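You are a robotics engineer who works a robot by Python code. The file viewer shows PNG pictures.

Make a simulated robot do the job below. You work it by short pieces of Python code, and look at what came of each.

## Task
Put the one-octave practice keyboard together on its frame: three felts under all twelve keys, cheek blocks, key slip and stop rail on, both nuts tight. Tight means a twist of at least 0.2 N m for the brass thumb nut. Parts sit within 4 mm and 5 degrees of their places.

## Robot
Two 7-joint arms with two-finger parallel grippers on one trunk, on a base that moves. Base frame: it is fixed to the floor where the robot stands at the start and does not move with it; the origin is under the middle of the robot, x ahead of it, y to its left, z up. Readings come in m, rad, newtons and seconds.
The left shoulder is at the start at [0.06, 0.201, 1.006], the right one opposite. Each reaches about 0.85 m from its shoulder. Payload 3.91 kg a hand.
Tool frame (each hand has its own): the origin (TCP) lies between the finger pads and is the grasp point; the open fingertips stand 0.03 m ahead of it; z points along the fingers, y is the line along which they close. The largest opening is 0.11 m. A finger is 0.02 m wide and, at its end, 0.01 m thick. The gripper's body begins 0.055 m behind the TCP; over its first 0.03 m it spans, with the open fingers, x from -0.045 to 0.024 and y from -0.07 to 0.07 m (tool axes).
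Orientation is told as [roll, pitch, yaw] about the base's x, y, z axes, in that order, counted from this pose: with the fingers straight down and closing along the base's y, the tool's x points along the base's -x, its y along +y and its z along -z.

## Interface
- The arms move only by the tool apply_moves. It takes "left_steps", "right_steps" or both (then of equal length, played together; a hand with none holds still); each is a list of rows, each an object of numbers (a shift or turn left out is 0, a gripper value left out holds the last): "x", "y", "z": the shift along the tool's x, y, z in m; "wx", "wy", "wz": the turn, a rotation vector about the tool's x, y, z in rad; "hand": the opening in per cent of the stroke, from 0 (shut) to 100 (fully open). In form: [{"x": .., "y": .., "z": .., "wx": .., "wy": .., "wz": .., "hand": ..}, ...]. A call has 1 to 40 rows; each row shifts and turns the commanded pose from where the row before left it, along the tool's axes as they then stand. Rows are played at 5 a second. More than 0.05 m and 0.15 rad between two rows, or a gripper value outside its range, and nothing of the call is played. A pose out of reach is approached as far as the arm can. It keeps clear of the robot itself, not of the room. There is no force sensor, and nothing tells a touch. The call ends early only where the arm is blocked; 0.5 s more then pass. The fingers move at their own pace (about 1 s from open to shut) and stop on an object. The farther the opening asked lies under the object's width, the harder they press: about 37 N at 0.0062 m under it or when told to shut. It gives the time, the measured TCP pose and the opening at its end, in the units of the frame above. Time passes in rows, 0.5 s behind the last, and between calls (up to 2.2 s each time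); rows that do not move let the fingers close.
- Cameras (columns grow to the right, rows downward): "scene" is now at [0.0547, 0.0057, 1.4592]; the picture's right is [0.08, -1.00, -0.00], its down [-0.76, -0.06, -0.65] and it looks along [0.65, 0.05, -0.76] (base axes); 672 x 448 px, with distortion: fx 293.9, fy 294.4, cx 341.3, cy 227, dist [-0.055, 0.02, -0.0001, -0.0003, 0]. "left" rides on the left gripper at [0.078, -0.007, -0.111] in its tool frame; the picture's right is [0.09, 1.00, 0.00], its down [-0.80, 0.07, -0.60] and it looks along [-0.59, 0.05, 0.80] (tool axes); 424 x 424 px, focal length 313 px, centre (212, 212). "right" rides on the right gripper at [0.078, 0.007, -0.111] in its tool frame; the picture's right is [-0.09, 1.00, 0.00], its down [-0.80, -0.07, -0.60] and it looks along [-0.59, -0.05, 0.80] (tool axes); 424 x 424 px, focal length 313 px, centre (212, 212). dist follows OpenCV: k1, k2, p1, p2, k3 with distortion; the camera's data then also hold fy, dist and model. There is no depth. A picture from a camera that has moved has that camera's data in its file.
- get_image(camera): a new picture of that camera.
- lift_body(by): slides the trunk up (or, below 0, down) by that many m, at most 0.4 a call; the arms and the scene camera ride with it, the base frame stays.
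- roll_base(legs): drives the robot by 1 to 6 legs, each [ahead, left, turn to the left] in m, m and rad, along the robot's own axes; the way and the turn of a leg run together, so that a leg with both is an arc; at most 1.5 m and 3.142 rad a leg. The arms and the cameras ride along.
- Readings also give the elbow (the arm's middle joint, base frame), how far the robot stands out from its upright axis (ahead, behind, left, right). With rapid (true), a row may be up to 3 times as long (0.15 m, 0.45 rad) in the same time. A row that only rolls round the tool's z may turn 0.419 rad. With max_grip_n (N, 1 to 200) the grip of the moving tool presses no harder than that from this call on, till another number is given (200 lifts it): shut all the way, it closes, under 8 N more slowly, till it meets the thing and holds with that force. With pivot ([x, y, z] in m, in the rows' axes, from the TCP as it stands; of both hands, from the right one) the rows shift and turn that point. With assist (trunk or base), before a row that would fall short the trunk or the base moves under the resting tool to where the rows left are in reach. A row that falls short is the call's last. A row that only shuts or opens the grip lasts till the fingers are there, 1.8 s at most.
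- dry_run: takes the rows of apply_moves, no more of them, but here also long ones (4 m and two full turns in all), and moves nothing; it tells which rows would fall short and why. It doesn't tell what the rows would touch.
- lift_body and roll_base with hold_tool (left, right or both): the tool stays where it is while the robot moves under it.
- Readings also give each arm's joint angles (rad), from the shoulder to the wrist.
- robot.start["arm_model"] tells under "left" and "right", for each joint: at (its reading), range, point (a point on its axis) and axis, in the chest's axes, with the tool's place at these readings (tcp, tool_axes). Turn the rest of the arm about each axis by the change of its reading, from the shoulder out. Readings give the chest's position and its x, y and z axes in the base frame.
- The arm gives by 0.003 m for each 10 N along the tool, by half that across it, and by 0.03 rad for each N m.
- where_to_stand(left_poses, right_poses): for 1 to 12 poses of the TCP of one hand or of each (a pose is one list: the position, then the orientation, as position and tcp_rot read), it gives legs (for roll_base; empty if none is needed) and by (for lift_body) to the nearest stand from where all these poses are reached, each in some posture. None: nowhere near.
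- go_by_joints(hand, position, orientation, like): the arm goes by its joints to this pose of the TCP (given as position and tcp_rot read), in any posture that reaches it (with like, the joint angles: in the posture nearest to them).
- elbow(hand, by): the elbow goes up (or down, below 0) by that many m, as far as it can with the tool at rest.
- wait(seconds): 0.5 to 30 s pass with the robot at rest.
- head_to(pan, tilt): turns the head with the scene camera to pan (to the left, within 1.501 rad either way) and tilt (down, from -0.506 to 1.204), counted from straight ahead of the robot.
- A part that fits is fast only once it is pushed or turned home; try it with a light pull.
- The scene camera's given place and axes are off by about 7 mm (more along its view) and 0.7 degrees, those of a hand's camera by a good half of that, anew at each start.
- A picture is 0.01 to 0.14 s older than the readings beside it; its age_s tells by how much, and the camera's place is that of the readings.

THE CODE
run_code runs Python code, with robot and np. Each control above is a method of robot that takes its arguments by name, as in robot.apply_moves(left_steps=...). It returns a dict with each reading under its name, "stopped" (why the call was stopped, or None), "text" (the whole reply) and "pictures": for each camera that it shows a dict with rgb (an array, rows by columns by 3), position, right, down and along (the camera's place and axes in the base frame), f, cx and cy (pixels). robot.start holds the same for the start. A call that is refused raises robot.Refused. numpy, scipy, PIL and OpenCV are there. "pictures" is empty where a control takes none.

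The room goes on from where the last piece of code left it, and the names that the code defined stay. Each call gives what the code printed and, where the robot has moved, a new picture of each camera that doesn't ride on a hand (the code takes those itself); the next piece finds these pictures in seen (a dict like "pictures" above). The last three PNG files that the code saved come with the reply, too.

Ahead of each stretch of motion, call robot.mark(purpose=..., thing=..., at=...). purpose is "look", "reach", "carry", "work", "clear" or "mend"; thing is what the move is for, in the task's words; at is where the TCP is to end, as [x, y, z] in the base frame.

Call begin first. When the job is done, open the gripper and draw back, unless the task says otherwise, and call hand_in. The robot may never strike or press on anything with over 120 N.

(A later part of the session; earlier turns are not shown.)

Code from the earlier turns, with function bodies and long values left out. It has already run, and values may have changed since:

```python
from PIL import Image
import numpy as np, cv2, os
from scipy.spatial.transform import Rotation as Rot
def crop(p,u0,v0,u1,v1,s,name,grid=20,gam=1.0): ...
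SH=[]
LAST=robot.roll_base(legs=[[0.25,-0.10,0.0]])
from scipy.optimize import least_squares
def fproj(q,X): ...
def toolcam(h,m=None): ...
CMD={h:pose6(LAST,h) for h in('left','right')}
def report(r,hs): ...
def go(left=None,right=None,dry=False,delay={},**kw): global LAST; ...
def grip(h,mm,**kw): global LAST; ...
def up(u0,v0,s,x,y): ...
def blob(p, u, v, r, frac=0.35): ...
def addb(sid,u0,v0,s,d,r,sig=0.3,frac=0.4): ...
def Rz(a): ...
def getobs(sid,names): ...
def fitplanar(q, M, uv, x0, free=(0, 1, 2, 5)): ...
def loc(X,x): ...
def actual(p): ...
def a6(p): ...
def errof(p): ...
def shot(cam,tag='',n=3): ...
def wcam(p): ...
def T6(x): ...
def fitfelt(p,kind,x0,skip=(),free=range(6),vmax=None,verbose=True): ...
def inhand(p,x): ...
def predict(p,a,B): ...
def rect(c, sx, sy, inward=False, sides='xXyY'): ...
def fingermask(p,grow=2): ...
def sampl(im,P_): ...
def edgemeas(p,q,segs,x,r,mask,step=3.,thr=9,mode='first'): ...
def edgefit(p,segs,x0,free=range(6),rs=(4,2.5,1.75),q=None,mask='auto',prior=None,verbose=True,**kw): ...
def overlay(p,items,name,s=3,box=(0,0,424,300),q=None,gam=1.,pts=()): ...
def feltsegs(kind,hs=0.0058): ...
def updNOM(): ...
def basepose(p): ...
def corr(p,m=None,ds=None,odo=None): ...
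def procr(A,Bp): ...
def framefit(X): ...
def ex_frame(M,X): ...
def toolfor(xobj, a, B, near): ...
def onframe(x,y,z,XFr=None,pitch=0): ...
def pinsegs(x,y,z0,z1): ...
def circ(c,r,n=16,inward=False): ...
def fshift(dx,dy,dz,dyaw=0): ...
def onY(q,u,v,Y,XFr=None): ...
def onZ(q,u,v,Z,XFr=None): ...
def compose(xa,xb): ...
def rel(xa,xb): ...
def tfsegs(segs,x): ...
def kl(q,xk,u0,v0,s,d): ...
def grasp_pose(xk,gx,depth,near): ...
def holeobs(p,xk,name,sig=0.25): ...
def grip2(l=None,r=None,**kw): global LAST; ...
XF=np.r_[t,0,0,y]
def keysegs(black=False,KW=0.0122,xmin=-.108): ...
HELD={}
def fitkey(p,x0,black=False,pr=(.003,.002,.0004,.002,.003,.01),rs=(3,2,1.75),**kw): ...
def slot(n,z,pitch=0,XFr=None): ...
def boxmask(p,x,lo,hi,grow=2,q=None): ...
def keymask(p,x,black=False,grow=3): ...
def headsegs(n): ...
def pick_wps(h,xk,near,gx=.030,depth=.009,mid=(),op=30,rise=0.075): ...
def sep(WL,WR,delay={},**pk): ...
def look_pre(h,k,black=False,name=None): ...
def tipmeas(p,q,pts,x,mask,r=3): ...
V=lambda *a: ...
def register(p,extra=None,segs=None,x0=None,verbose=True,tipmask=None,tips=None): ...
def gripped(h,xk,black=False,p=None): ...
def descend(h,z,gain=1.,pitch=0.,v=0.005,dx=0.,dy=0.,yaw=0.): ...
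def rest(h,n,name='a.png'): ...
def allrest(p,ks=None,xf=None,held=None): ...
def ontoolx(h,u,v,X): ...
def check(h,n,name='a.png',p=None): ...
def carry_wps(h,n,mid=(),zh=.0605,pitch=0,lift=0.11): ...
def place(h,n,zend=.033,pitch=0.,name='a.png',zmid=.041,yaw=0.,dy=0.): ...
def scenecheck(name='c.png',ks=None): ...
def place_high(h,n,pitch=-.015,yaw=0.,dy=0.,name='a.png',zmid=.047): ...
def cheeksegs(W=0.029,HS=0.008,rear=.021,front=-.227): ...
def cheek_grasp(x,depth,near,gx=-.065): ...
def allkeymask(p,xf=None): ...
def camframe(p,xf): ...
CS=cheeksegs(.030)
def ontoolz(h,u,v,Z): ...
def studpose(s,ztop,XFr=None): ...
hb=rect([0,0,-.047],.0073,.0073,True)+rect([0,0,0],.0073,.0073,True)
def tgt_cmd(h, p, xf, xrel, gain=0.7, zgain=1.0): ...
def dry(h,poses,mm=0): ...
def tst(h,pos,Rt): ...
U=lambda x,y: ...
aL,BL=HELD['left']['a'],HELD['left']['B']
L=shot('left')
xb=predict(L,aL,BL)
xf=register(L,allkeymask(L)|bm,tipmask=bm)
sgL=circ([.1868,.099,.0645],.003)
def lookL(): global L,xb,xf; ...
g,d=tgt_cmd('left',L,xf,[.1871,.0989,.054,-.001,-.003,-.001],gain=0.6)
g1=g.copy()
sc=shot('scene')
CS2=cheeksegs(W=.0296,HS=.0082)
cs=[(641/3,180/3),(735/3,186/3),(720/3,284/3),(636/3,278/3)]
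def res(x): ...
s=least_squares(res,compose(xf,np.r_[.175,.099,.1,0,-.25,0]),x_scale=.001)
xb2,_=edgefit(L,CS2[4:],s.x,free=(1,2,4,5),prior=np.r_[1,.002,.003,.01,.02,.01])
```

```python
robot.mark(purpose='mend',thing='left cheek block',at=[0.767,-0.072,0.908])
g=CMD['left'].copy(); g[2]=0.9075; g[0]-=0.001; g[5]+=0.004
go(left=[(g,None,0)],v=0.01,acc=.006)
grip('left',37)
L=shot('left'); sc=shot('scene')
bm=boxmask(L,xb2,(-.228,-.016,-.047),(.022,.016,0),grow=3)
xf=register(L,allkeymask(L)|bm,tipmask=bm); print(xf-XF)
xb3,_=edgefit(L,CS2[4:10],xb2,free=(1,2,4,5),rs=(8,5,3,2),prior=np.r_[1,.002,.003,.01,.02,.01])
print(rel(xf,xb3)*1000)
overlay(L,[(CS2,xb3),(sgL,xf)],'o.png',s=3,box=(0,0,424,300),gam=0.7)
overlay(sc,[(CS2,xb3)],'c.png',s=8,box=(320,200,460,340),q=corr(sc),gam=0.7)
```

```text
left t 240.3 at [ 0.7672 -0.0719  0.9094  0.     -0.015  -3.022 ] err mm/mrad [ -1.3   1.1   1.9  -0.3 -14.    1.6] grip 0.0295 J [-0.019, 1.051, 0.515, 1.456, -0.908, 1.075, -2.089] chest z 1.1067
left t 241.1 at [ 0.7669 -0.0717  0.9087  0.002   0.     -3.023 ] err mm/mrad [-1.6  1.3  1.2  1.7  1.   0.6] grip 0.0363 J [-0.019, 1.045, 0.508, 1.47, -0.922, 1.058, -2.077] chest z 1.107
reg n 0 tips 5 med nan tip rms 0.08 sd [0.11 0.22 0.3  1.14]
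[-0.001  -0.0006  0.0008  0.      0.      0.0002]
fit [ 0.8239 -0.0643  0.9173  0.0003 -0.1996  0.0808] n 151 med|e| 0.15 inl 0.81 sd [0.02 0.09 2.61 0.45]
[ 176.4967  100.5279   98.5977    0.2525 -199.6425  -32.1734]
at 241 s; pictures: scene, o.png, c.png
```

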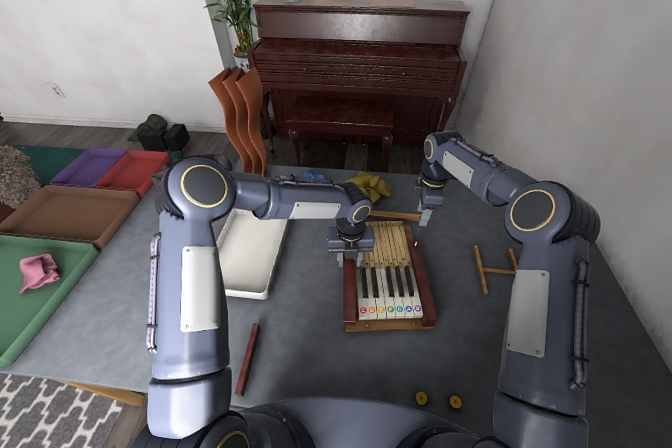

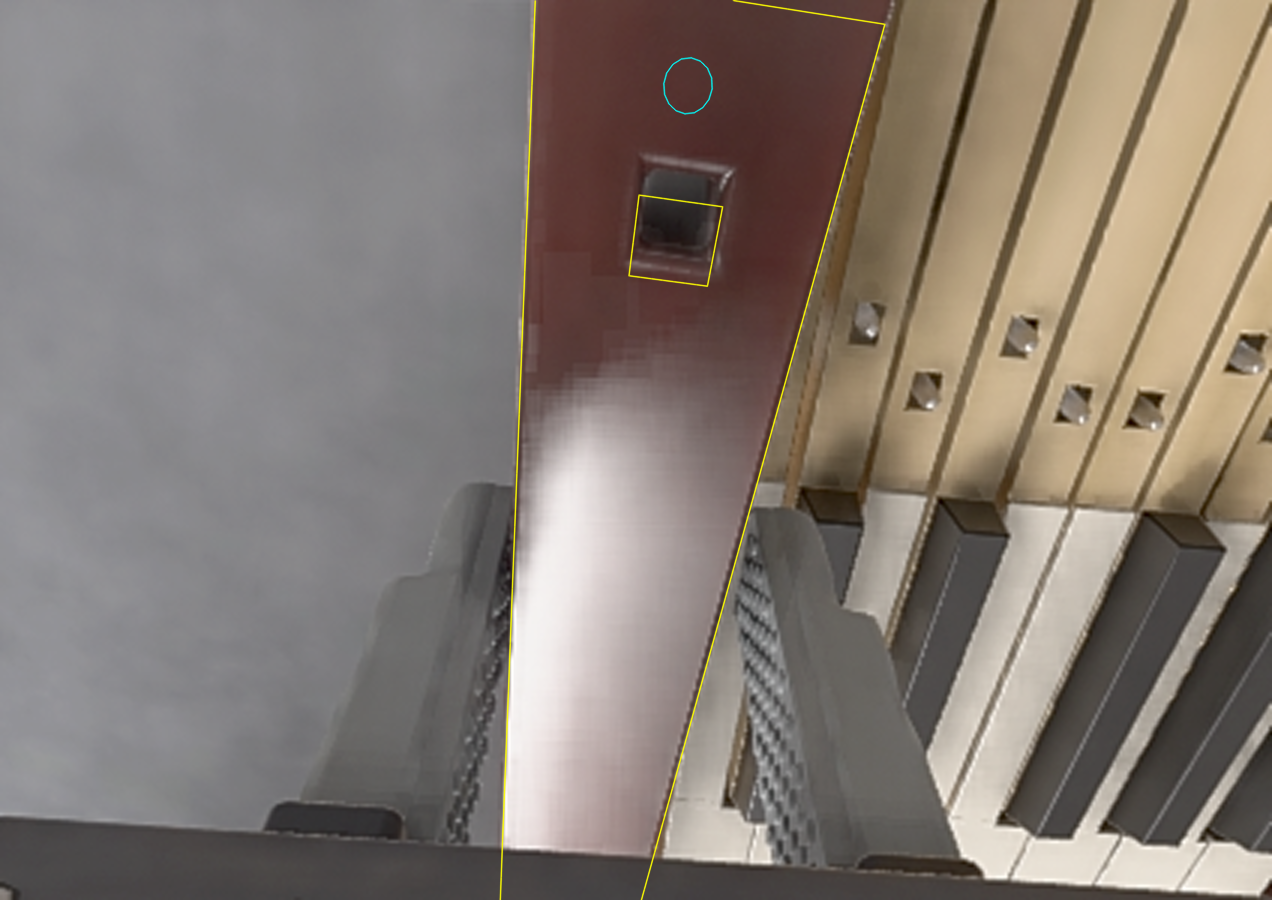

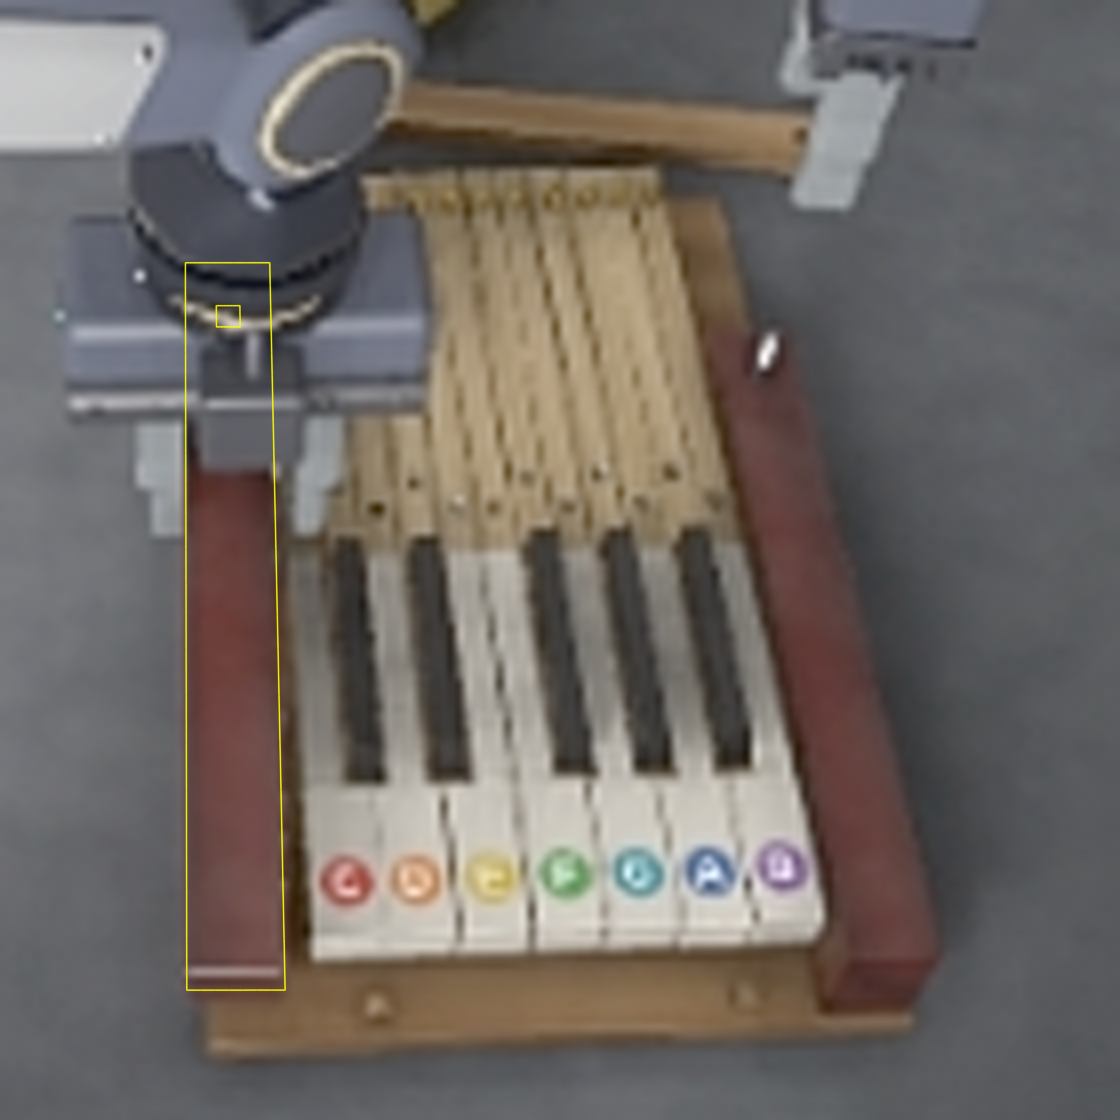

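```python
crop(L,200,40,260,100,16,'c.png',grid=5,gam=0.6)
cs=[(641/3,154/3),(736/3,166/3),(719/3,273/3),(629/3,261/3)]
def res(x):
    tt,RR=T6(x); P_=np.array([[.0049,.0046,0],[.0049,-.0046,0],[-.0049,-.0046,0],[-.0049,.0046,0]])@RR.T+tt
    e=(fproj(wcam(L),P_)-(np.array(cs)-.33)).ravel()
    Pm=np.array([a_[0] for a_ in m_]);U_=np.array([a_[1] for a_ in m_]);N=np.array([a_[2] for a_ in m_])
    e2=((fproj(wcam(L),Pm@RR.T+tt)-U_)*N).sum(1)
    f=fproj(corr(sc),np.array([[-.227,.015,0],[-.227,-.015,0]])@RR.T+tt)-np.array([up(320,200,8,187,973),up(320,200,8,283,971)])
    return np.r_[e,e2*.5,f.ravel()*.5,x[3]/.05]
m_=edgemeas(L,wcam(L),CS2[4:10],xb3,2,fingermask(L))
s=least_squares(res,xb3,x_scale=.001,loss='soft_l1',f_scale=.3); xb4=s.x; print(rel(xf,xb4)*1000,s.fun[:8].round(2),s.fun[-5:].round(2))
print('hole bottom',rel(xf,compose(xb4,np.r_[0,0,-.047,0,0,0]))*1000,'over dowel',rel(xf,compose(xb4,np.r_[-.19,0,-.047,0,0,0]))*1000)
print(inhand(L,xb4))
overlay(L,[(CS2,xb4),(sgL,xf)],'o.png',s=3,box=(0,0,424,300),gam=0.7)
```

```text
[ 179.4454  100.2916  100.0108   83.9472 -195.8206  -32.0366] [-0.33  0.62  0.31  0.17 -0.55 -2.16 -0.49 -1.01] [-0.04  0.24  0.16  0.47  1.68]
hole bottom [ 188.6796  103.9386   54.0714   83.9472 -195.8206  -32.0366] over dowel [   2.4065  109.9082   17.1028   83.9472 -195.8206  -32.0366]
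(array([ 0.0597, -0.0001, -0.0094]), array([[ 0.9804,  0.0205, -0.1962],
       [ 0.0364, -0.9963,  0.078 ],
       [-0.1938, -0.0836, -0.9775]]))
at 241 s; pictures: c.png, o.png
```

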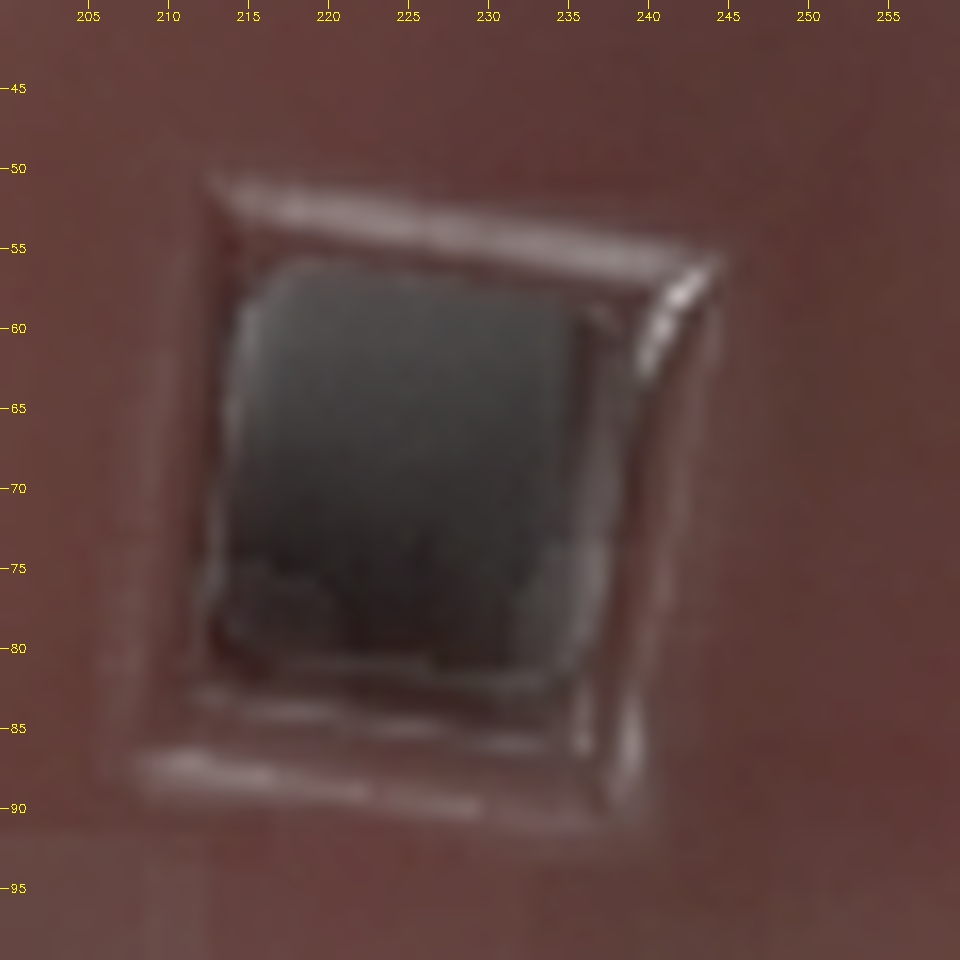

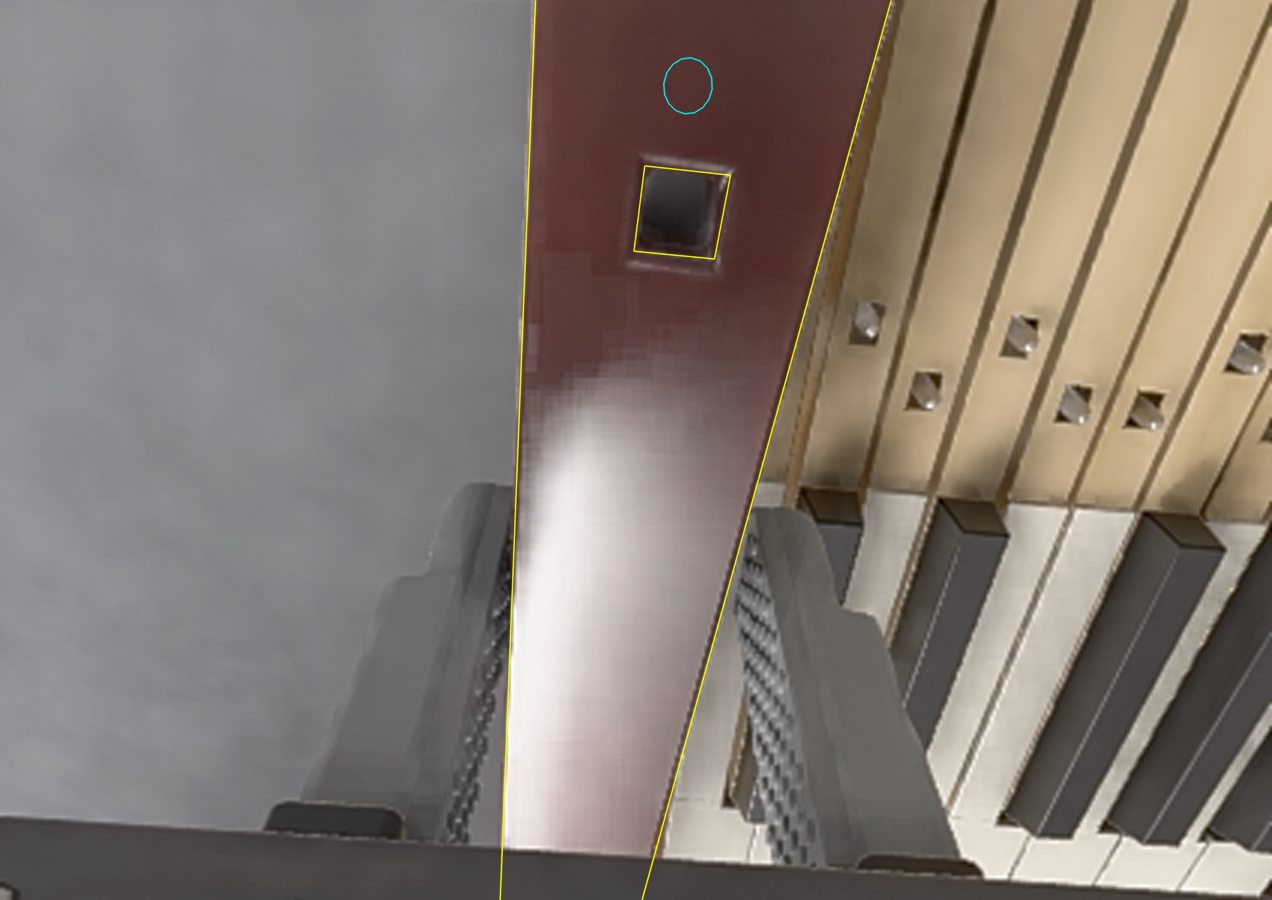

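```python
Bn=np.diag([1.,-1,-1]); an=np.r_[.065,0,.0195]
xn=compose(xf,np.r_[.1794,.0995,.100,0,-.196,-.004])
g=toolfor(xn,an,Bn,CMD['left'][5])-np.r_[-.0012,.0012,.0008,.002,0,.002]
print(g,CMD['left'])
go(left=[(g,None,0)],dry=True)
robot.mark(purpose='mend',thing='left cheek block',at=list(np.round(g[:3],4)))
go(left=[(g,None,0)],v=0.012,w=0.05,acc=.005)
L=shot('left'); sc=shot('scene')
overlay(L,[(CS2,xb4),(sgL,xf)],'o.png',s=3,box=(0,0,424,300),gam=0.7)
overlay(sc,[(CS2,xb4)],'c.png',s=8,box=(320,200,460,340),q=corr(sc),gam=0.7)
```

```text
[ 0.761  -0.0735  0.9243 -0.002   0.196  -3.0347] [ 0.7685 -0.073   0.9075  0.0003 -0.001  -3.0236]
5 rows: every row is in reach
left t 242.7 at [ 0.7612 -0.0727  0.9269  0.002   0.193  -3.028 ] err mm/mrad [ 0.2  0.8  2.6  4.  -3.   6.7] grip 0.0363 J [-0.091, 0.934, 0.442, 1.644, -1.08, 0.901, -1.876] chest z 1.107
at 243 s; pictures: scene, o.png, c.png
```

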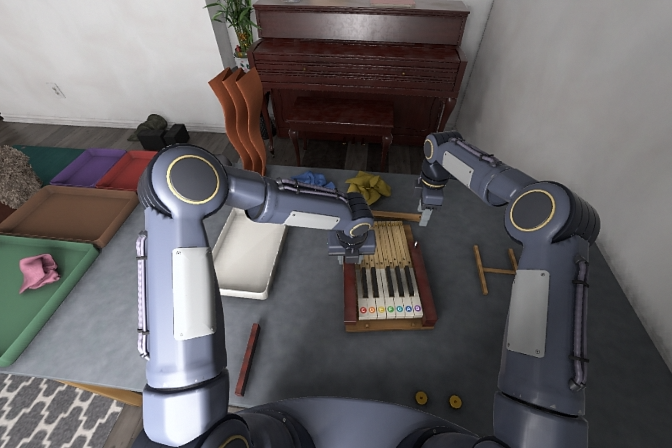

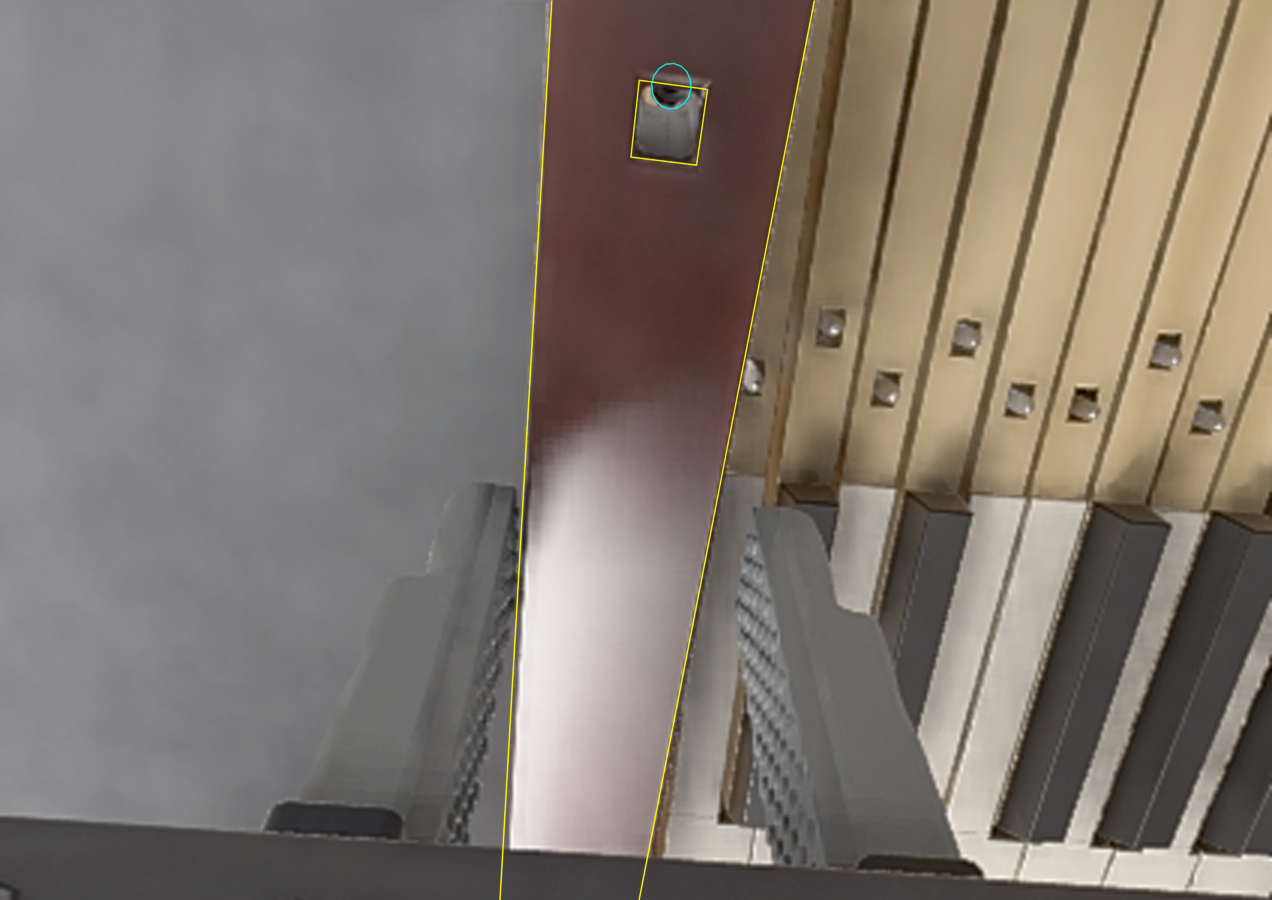

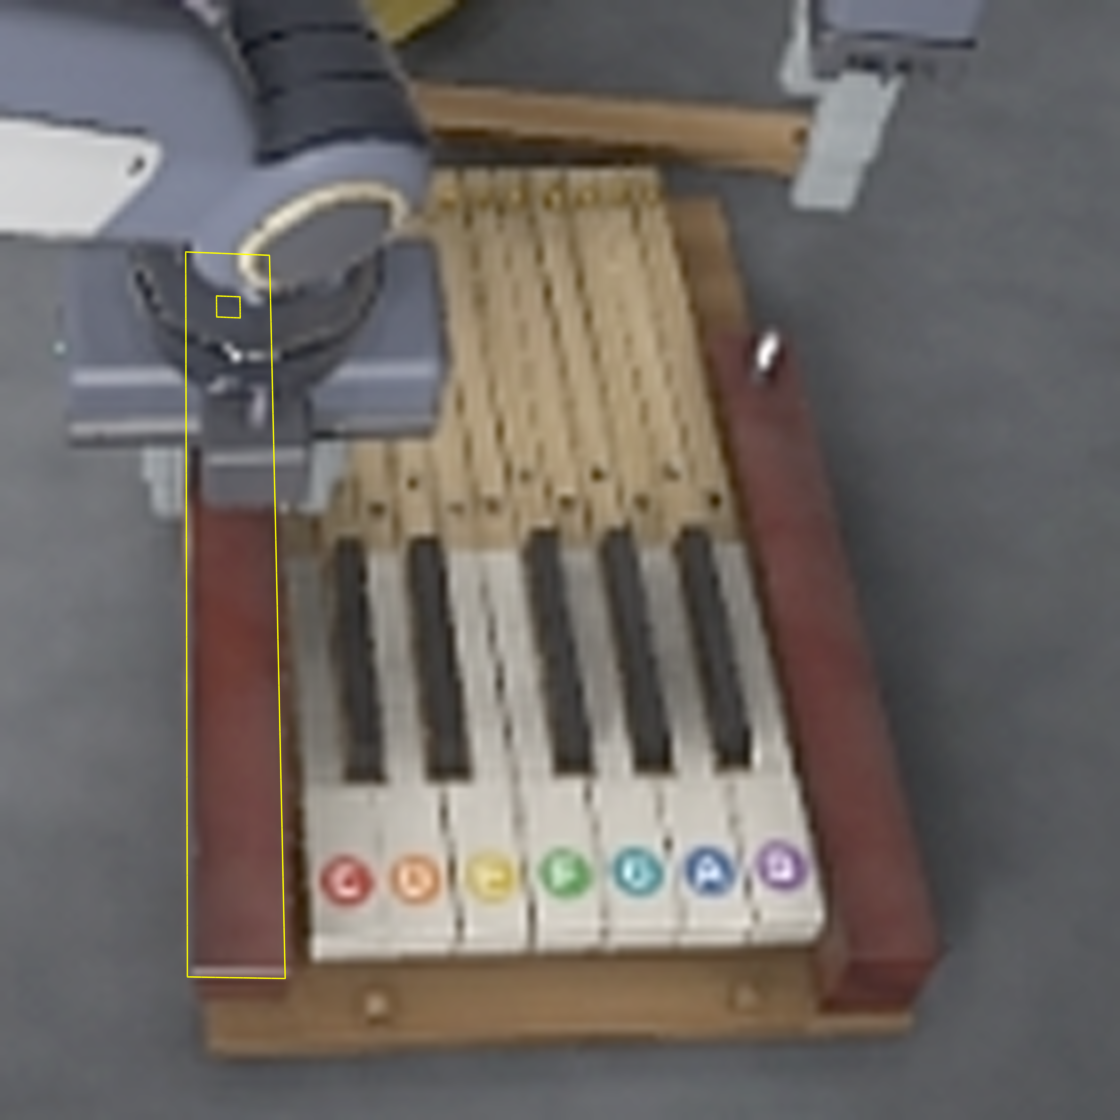

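```python
print(inhand(L,xb4))
t,R=actual(L)
g=CMD['left'].copy(); g[:3]+=R[:,2]*0.0015
go(left=[(g,None,0)],v=.004,acc=.004)
grip('left',0)
L=shot('left'); sc=shot('scene')
crop(L,0,0,424,300,3,'o.png',gam=0.7)
crop(L,200,10,260,70,16,'c.png',grid=5,gam=0.6)
crop(sc,320,200,460,340,8,'d.png',gam=0.7)
```

```text
(array([ 0.0635, -0.001 ,  0.0207]), array([[ 0.9995,  0.0315, -0.004 ],
       [ 0.0318, -0.9965,  0.0777],
       [-0.0016, -0.0777, -0.997 ]]))
left t 243.2 at [ 0.7606 -0.0716  0.9245  0.002   0.191  -3.029 ] err mm/mrad [-0.7  1.9  1.6  4.  -5.   5.7] grip 0.0363 J [-0.089, 0.935, 0.44, 1.646, -1.082, 0.897, -1.876] chest z 1.107
left t 244.0 at [ 0.7602 -0.0718  0.9248 -0.001   0.2    -3.029 ] err mm/mrad [-1.1  1.7  1.9  1.   4.   5.7] grip 0.0296 J [-0.093, 0.934, 0.436, 1.651, -1.089, 0.892, -1.866] chest z 1.107
at 244 s; pictures: scene, o.png, c.png, d.png
```

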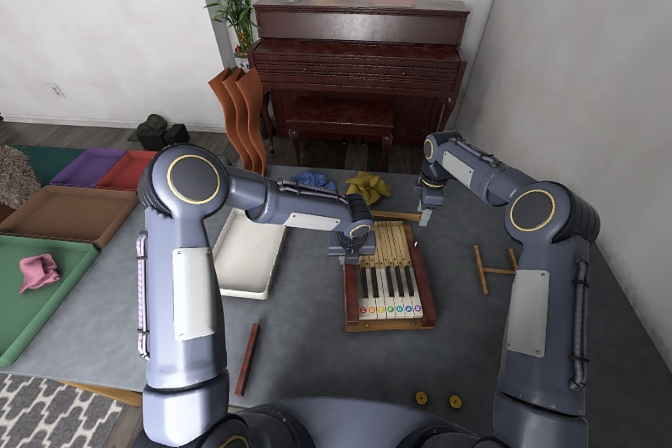

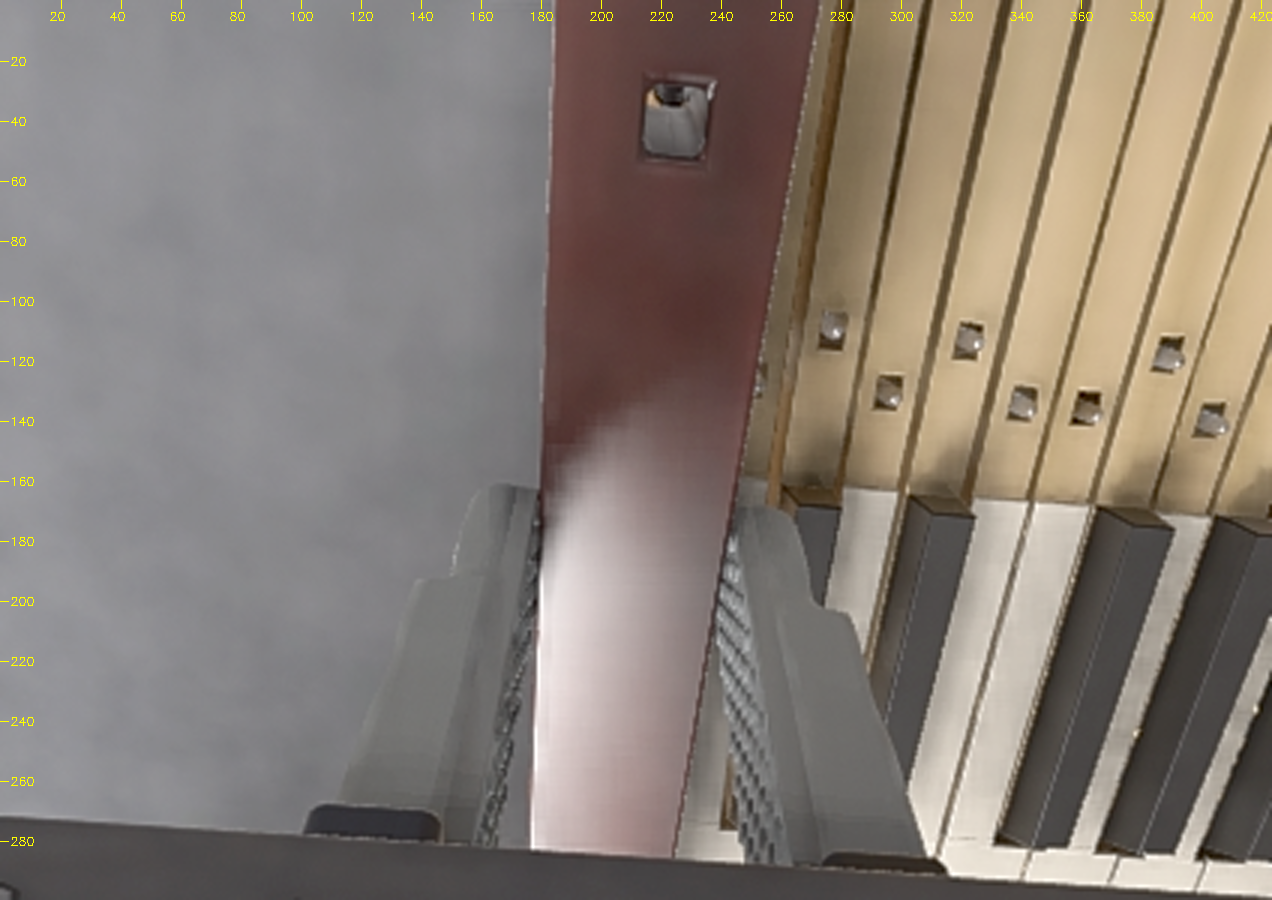

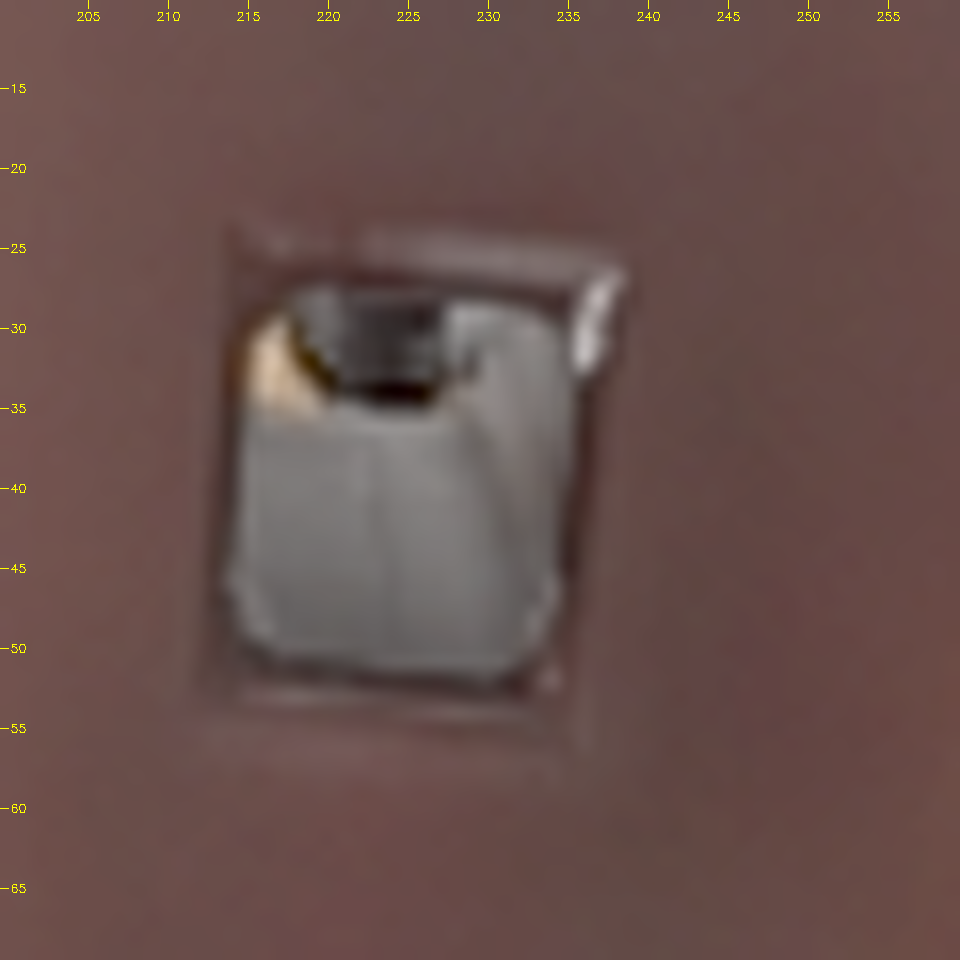

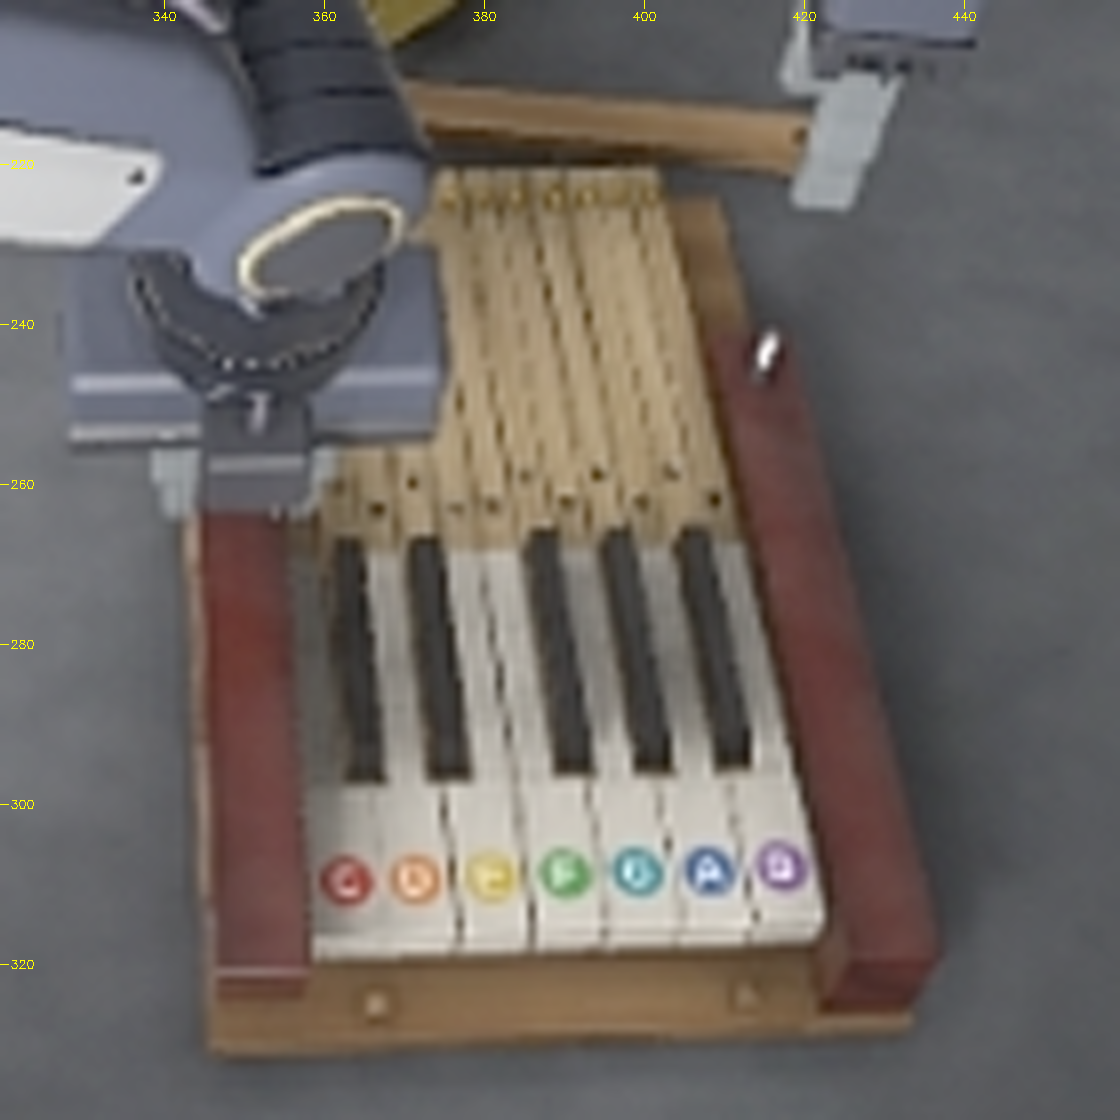

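```python
def toolview(p):
    q=dict(p); q.update(toolcam(p['cam'])); return q
def fit_inhand(p,a0,B0,segs,free=(1,2,4,5)):
    # fit in a frame that has the part's nominal axes (x = tool x, y = -tool y, z = -tool z)
    c=toolcam(p['cam']); q=dict(p); q.update({k:Bn@c[k] for k in('position','right','down','along')}); q.update(f=c['f'],cx=212.,cy=212.)
    x0=np.r_[Bn@a0,Rot.from_matrix(Bn@B0).as_euler('xyz')]
    x,_=edgefit(p,segs,x0,free=free,q=q,rs=(4,2.5,1.75)); return x,q
ids=[i for i,p in enumerate(SH) if p['cam']=='left'][-9:]
for i in ids:
    print(i,SH[i]['last']['t'],end=' ')
    try: fit_inhand(SH[i],aL,BL,CS2[4:10])
    except Exception as e: print(e)
```

```text
121 223.6 fit [ 0.0662 -0.003  -0.0206  0.0017  0.003  -0.007 ] n 190 med|e| 0.25 inl 0.71 sd [0.03 0.21 4.12 0.59]
124 226.6 fit [ 0.0662 -0.0011 -0.0198  0.0017  0.0051 -0.0074] n 152 med|e| 0.2 inl 0.79 sd [0.03 0.19 4.1  0.56]
130 229.0 fit [ 0.0662 -0.001  -0.02    0.0017  0.0099 -0.0069] n 151 med|e| 0.19 inl 0.8 sd [0.03 0.2  4.35 0.6 ]
133 236.2 fit [ 0.0662 -0.0003 -0.0186  0.0017 -0.003  -0.0036] n 149 med|e| 0.17 inl 0.94 sd [0.02 0.17 3.79 0.51]
135 237.5 fit [ 0.0662 -0.0003 -0.0186  0.0017 -0.0044 -0.0035] n 149 med|e| 0.16 inl 0.92 sd [0.02 0.17 3.69 0.5 ]
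136 239.2 fit [ 0.0662 -0.0014  0.0087  0.0017 -0.2432 -0.0122] n 131 med|e| 0.75 inl 0.41 sd [0.04 0.24 3.58 0.75]
138 241.1 fit [ 0.0662 -0.0012  0.0048  0.0017 -0.2248 -0.0312] n 114 med|e| 0.11 inl 0.77 sd [0.05 0.25 5.02 1.13]
140 242.7 fit [ 0.0662  0.001  -0.0204  0.0017 -0.0518 -0.0245] n 174 med|e| 0.22 inl 0.86 sd [0.02 0.19 3.9  0.48]
142 244.0 fit [ 0.0662  0.0001 -0.0202  0.0017 -0.0387  0.001 ] n 154 med|e| 0.23 inl 0.87 sd [0.02 0.19 4.23 0.51]
at 244 s; pictures: none, as the robot has not moved
```

```python
def nomview(p):
    c=toolcam(p['cam']); q=dict(p); q.update({k:Bn@c[k] for k in('position','right','down','along')}); q.update(f=c['f'],cx=212.,cy=212.); return q
def prof(p,u0,u1,v0,v1): return p['rgb'][v0:v1,u0:u1].astype(float).mean(1)
np.set_printoptions(linewidth=200)
ims=[]
for i,(u0,v0) in((133,(208,10)),(135,(208,10)),(142,(206,16))):
    im=SH[i]['rgb'][v0:v0+44,u0:u0+38]; im=(255*(im/255.)**.5).astype(np.uint8); ims.append(cv2.resize(im,None,fx=12,fy=12,interpolation=cv2.INTER_CUBIC))
Image.fromarray(np.hstack(ims)).save('c.png')
for i,u in((130,219),(133,219),(135,218),(142,216)):
    pr=prof(SH[i],u,u+2,16,58); print(i,np.round(pr[:,0]).astype(int)); print('   r-b',np.round(pr[:,0]-pr[:,2]).astype(int))
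q=nomview(L)
for nm,x in(('ref',[.0662,-.0004,-.0186,0,0,-.0035]),('new0',[.0638,.0002,-.0195,0,0,0]),('new-',[.0638,.0002,-.0195,0,-.02,0])):
    tt,RR=T6(np.array(x)); print(nm,fproj(q,np.array([[.0037,.002,0],[-.0037,.002,0],[-.0037,.002,-.047]])@RR.T+tt).round(1).tolist())
```

```text
130 [112 107 102  88  69  55  46  22  10   5   2   1   1   2  21  24  24  24  24  24  24  26  28  29  28  31  36  36  33  43  72  90 104 109 112 112 112 112 113 114 114 115]
   r-b [64 64 62 54 42 27 18 12  8  5  2  1  1  2  2  2  4  5  6  6  8 10 13 15 17 17 18 17 20 30 40 50 58 61 63 64 63 64 64 64 64 63]
133 [ 70  84  87  53  38  42  69  84  98 120 156 144 140 140 125 116 110 107 104 100  96  92  86  80  73  69  68  70  59  38  50  71  60  66  68  68  67  65  64  64  64  64]
   r-b [23 21 21 22 20 14 10 12 21 34 48 60 66 62 52 40 34 32 31 30 29 28 28 26 24 22 21 20 18 16 18 20 23 26 28 28 29 28 29 28 28 29]
135 [ 78  88  74  51  44  42  44  48  82 104 127 135 148 144 110  90  90  92  90  87  84  80  76  70  62  60  65  61  38  34  48  67  60  66  67  66  64  63  62  62  62  61]
   r-b [22 21 21 22 20 18 16 18 25 34 44 50 53 46 29 12  6  4  4  4  4  4  5  6  5  6  7  8 10 14 18 21 24 26 28 28 28 28 28 28 28 28]
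142 [ 60  60  60  60  59  58  58  58  62  61  46  40  40  44  88 139 166 165 153 110  90  74  77  79  78  76  72  70  69  65  61  61  63  65  45  32  41  64  56  62  64  65]
   r-b [26 26 26 26 27 27 26 26 24 23 22 20 20 23 34 49 60 62 52 32 14  6  6  5  6  5  4  4  4  4  4  4  4  6  6 10 15 20 22 24 25 26]
ref [[222.8, 20.4], [220.4, 44.4], [218.4, 28.9]]
new0 [[220.2, 28.0], [218.0, 51.3], [216.7, 34.2]]
new- [[220.2, 28.0], [218.0, 51.2], [216.9, 32.0]]
at 244 s; pictures: c.png
```

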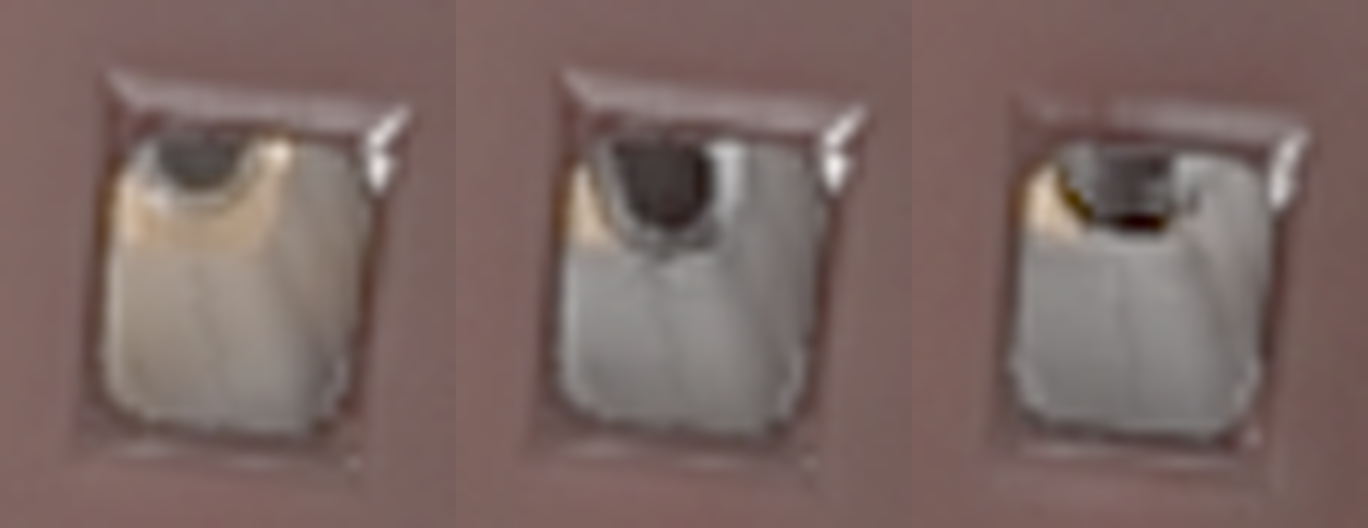

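```python
d=ontoolz('left',224.9,40,.0195)-ontoolz('left',227.2,33,.0185); print(d*1000)
aL=np.r_[.0640,.0004+d[1],.0195]; BL=Bn@Rot.from_euler('xyz',[0,0,0.000]).as_matrix(); print(aL)
HELD['left']={'a':aL,'B':BL}
xb=predict(L,aL,BL); bm=boxmask(L,xb,(-.228,-.016,-.047),(.022,.016,0),grow=3)
xf=register(L,allkeymask(L)|bm,tipmask=bm); xr=rel(xf,xb); print(xf-XF,xr*1000)
pv=compose(xr,np.r_[0,0,-.042,0,0,0]); print('pivot',pv*1000,errof(L)*1000)
W=[]
for k in(1,2,3,4):
    f=k/4; piv=np.r_[pv[0]*(1-f)+.1864*f,pv[1]*(1-f)+.099*f,pv[2]+.001*f,pv[3]*(1-f),pv[4]*(1-f)+.004*f,pv[5]*(1-f)]
    xo=compose(piv,np.r_[0,0,.042,0,0,0])
    g,d=tgt_cmd('left',L,xf,xo,gain=1); W.append((g,None,.002 if k<4 else 0)); print(g)
```

```text
[-2.3584 -0.507   1.    ]
[ 0.064  -0.0001  0.0195]
reg n 0 tips 7 med nan tip rms 0.15 sd [0.06 0.19 0.27 0.97]
[-0.0006 -0.      0.001   0.      0.     -0.0001] [ 179.0402   99.2718   99.695     0.541  -199.5847   -0.9033]
pivot [ 187.3672   99.287    58.5287    0.541  -199.5847   -0.9033] [-0.4428  1.2533  2.1065  1.459   3.5847  4.8724]
[ 0.7636 -0.0733  0.9269 -0.0019  0.1451 -3.0344]
[ 0.766  -0.0731  0.9307 -0.0017  0.0942 -3.0342]
[ 0.7686 -0.0729  0.9344 -0.0016  0.0433 -3.034 ]
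[ 0.7715 -0.0727  0.938  -0.0015 -0.0076 -3.0337]
at 244 s; pictures: none, as the robot has not moved
```

```python
robot.mark(purpose='mend',thing='left cheek block',at=[0.771,-0.0715,0.940])
go(left=W,v=0.012,w=0.04,acc=.004)
lookL()
overlay(L,[(hb,xb),(sgL,xf)],'c.png',s=16,box=(202,10,252,60),gam=0.6)
```

```text
left t 246.1 at [ 0.7711 -0.0718  0.939  -0.003  -0.006  -3.031 ] err mm/mrad [-0.4  0.9  1.  -1.5  1.6  2.7] grip 0.0295 J [-0.033, 1.002, 0.529, 1.44, -0.874, 1.126, -2.119] chest z 1.107
reg n 0 tips 7 med nan tip rms 0.16 sd [0.08 0.21 0.27 1.02]
[-0.0007 -0.0002  0.0011  0.      0.     -0.0011] [186.552   99.2301  99.9097   2.2661   5.1683  -1.1335] [-0.4311  1.2395  0.6499 -0.8071  2.4165  2.6858]
at 246 s; pictures: scene, o.png, c.png
```

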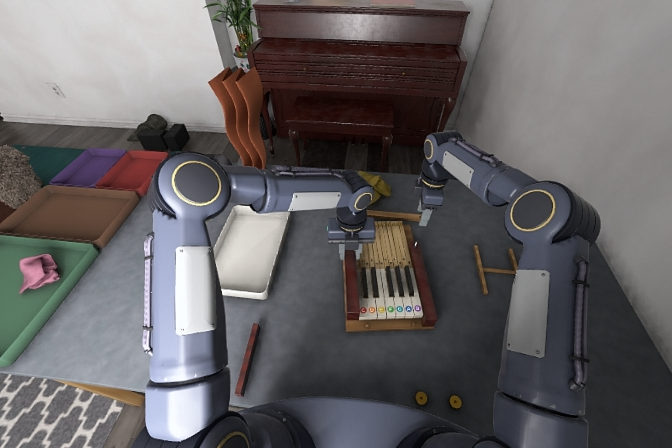

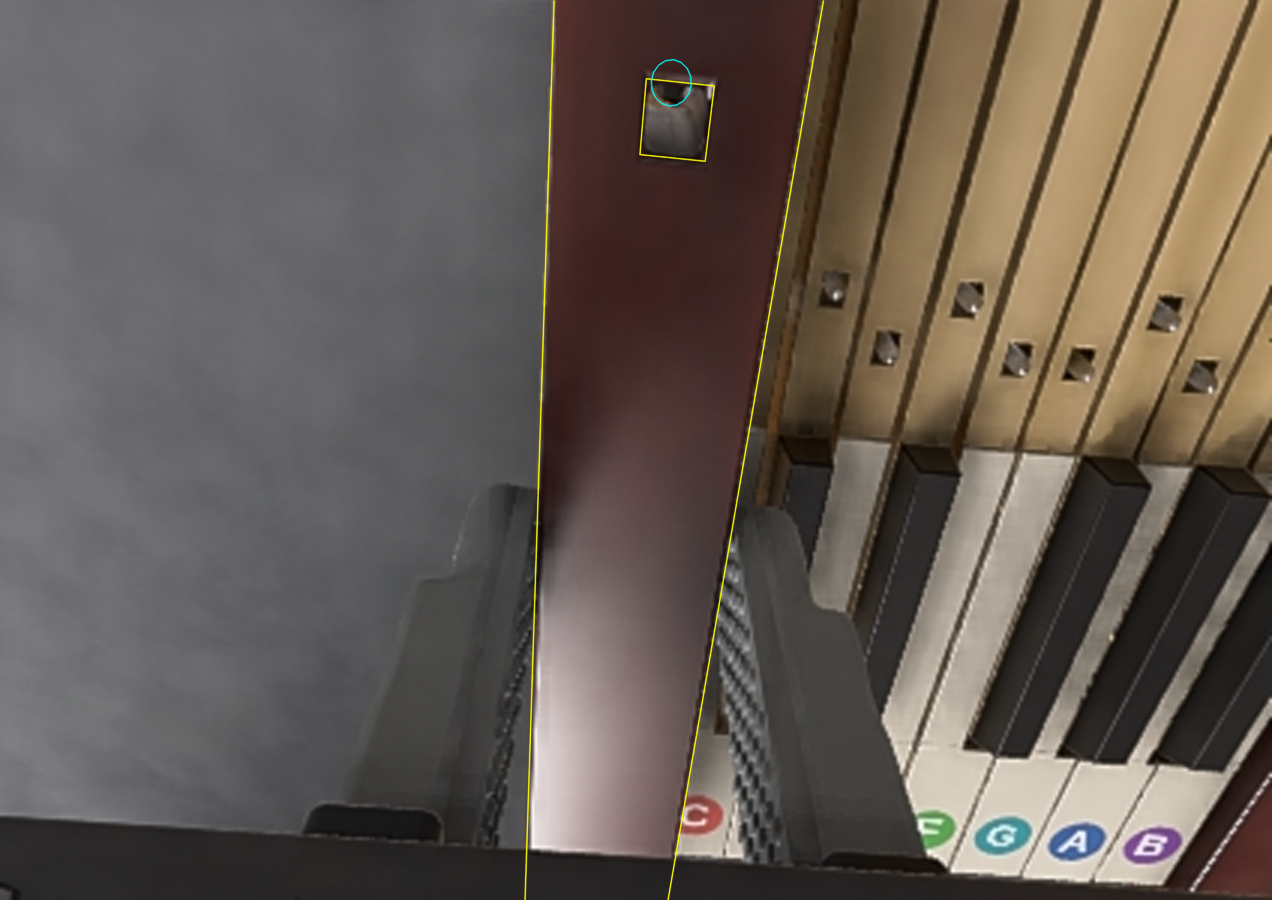

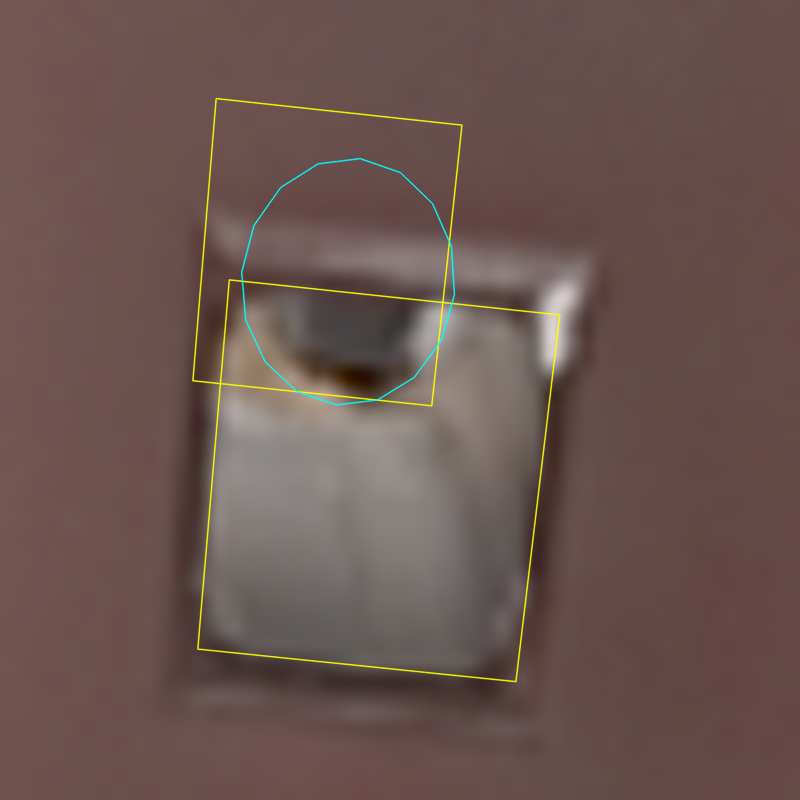

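```python
g1=CMD['left']+fshift(.0001,-.0007,0); g=g1+fshift(0,0,-.010)
robot.mark(purpose='carry',thing='left cheek block',at=[0.771,-0.072,0.881])
go(left=[(g1,None,.0005),(g,None,0)],v=0.003,acc=.002)
lookL()
overlay(L,[(hb,xb),(sgL,xf)],'c.png',s=16,box=(202,10,252,60),gam=0.6)
```

```text
left t 247.4 at [ 0.7711 -0.073   0.9265 -0.003  -0.006  -3.031 ] err mm/mrad [-0.5  0.4 -1.5 -1.5  1.6  2.7] grip 0.0295 J [-0.031, 1.021, 0.518, 1.442, -0.885, 1.107, -2.114] chest z 1.107
reg n 0 tips 7 med nan tip rms 0.13 sd [0.08 0.2  0.24 1.02]
[-0.0003 -0.0008  0.0004  0.      0.     -0.    ] [186.8504  98.6181  89.4954   3.8271   5.5835  -1.9308] [ 0.0288  0.8715 -0.3781 -2.368   2.0012  2.951 ]
at 247 s; pictures: scene, o.png, c.png
```

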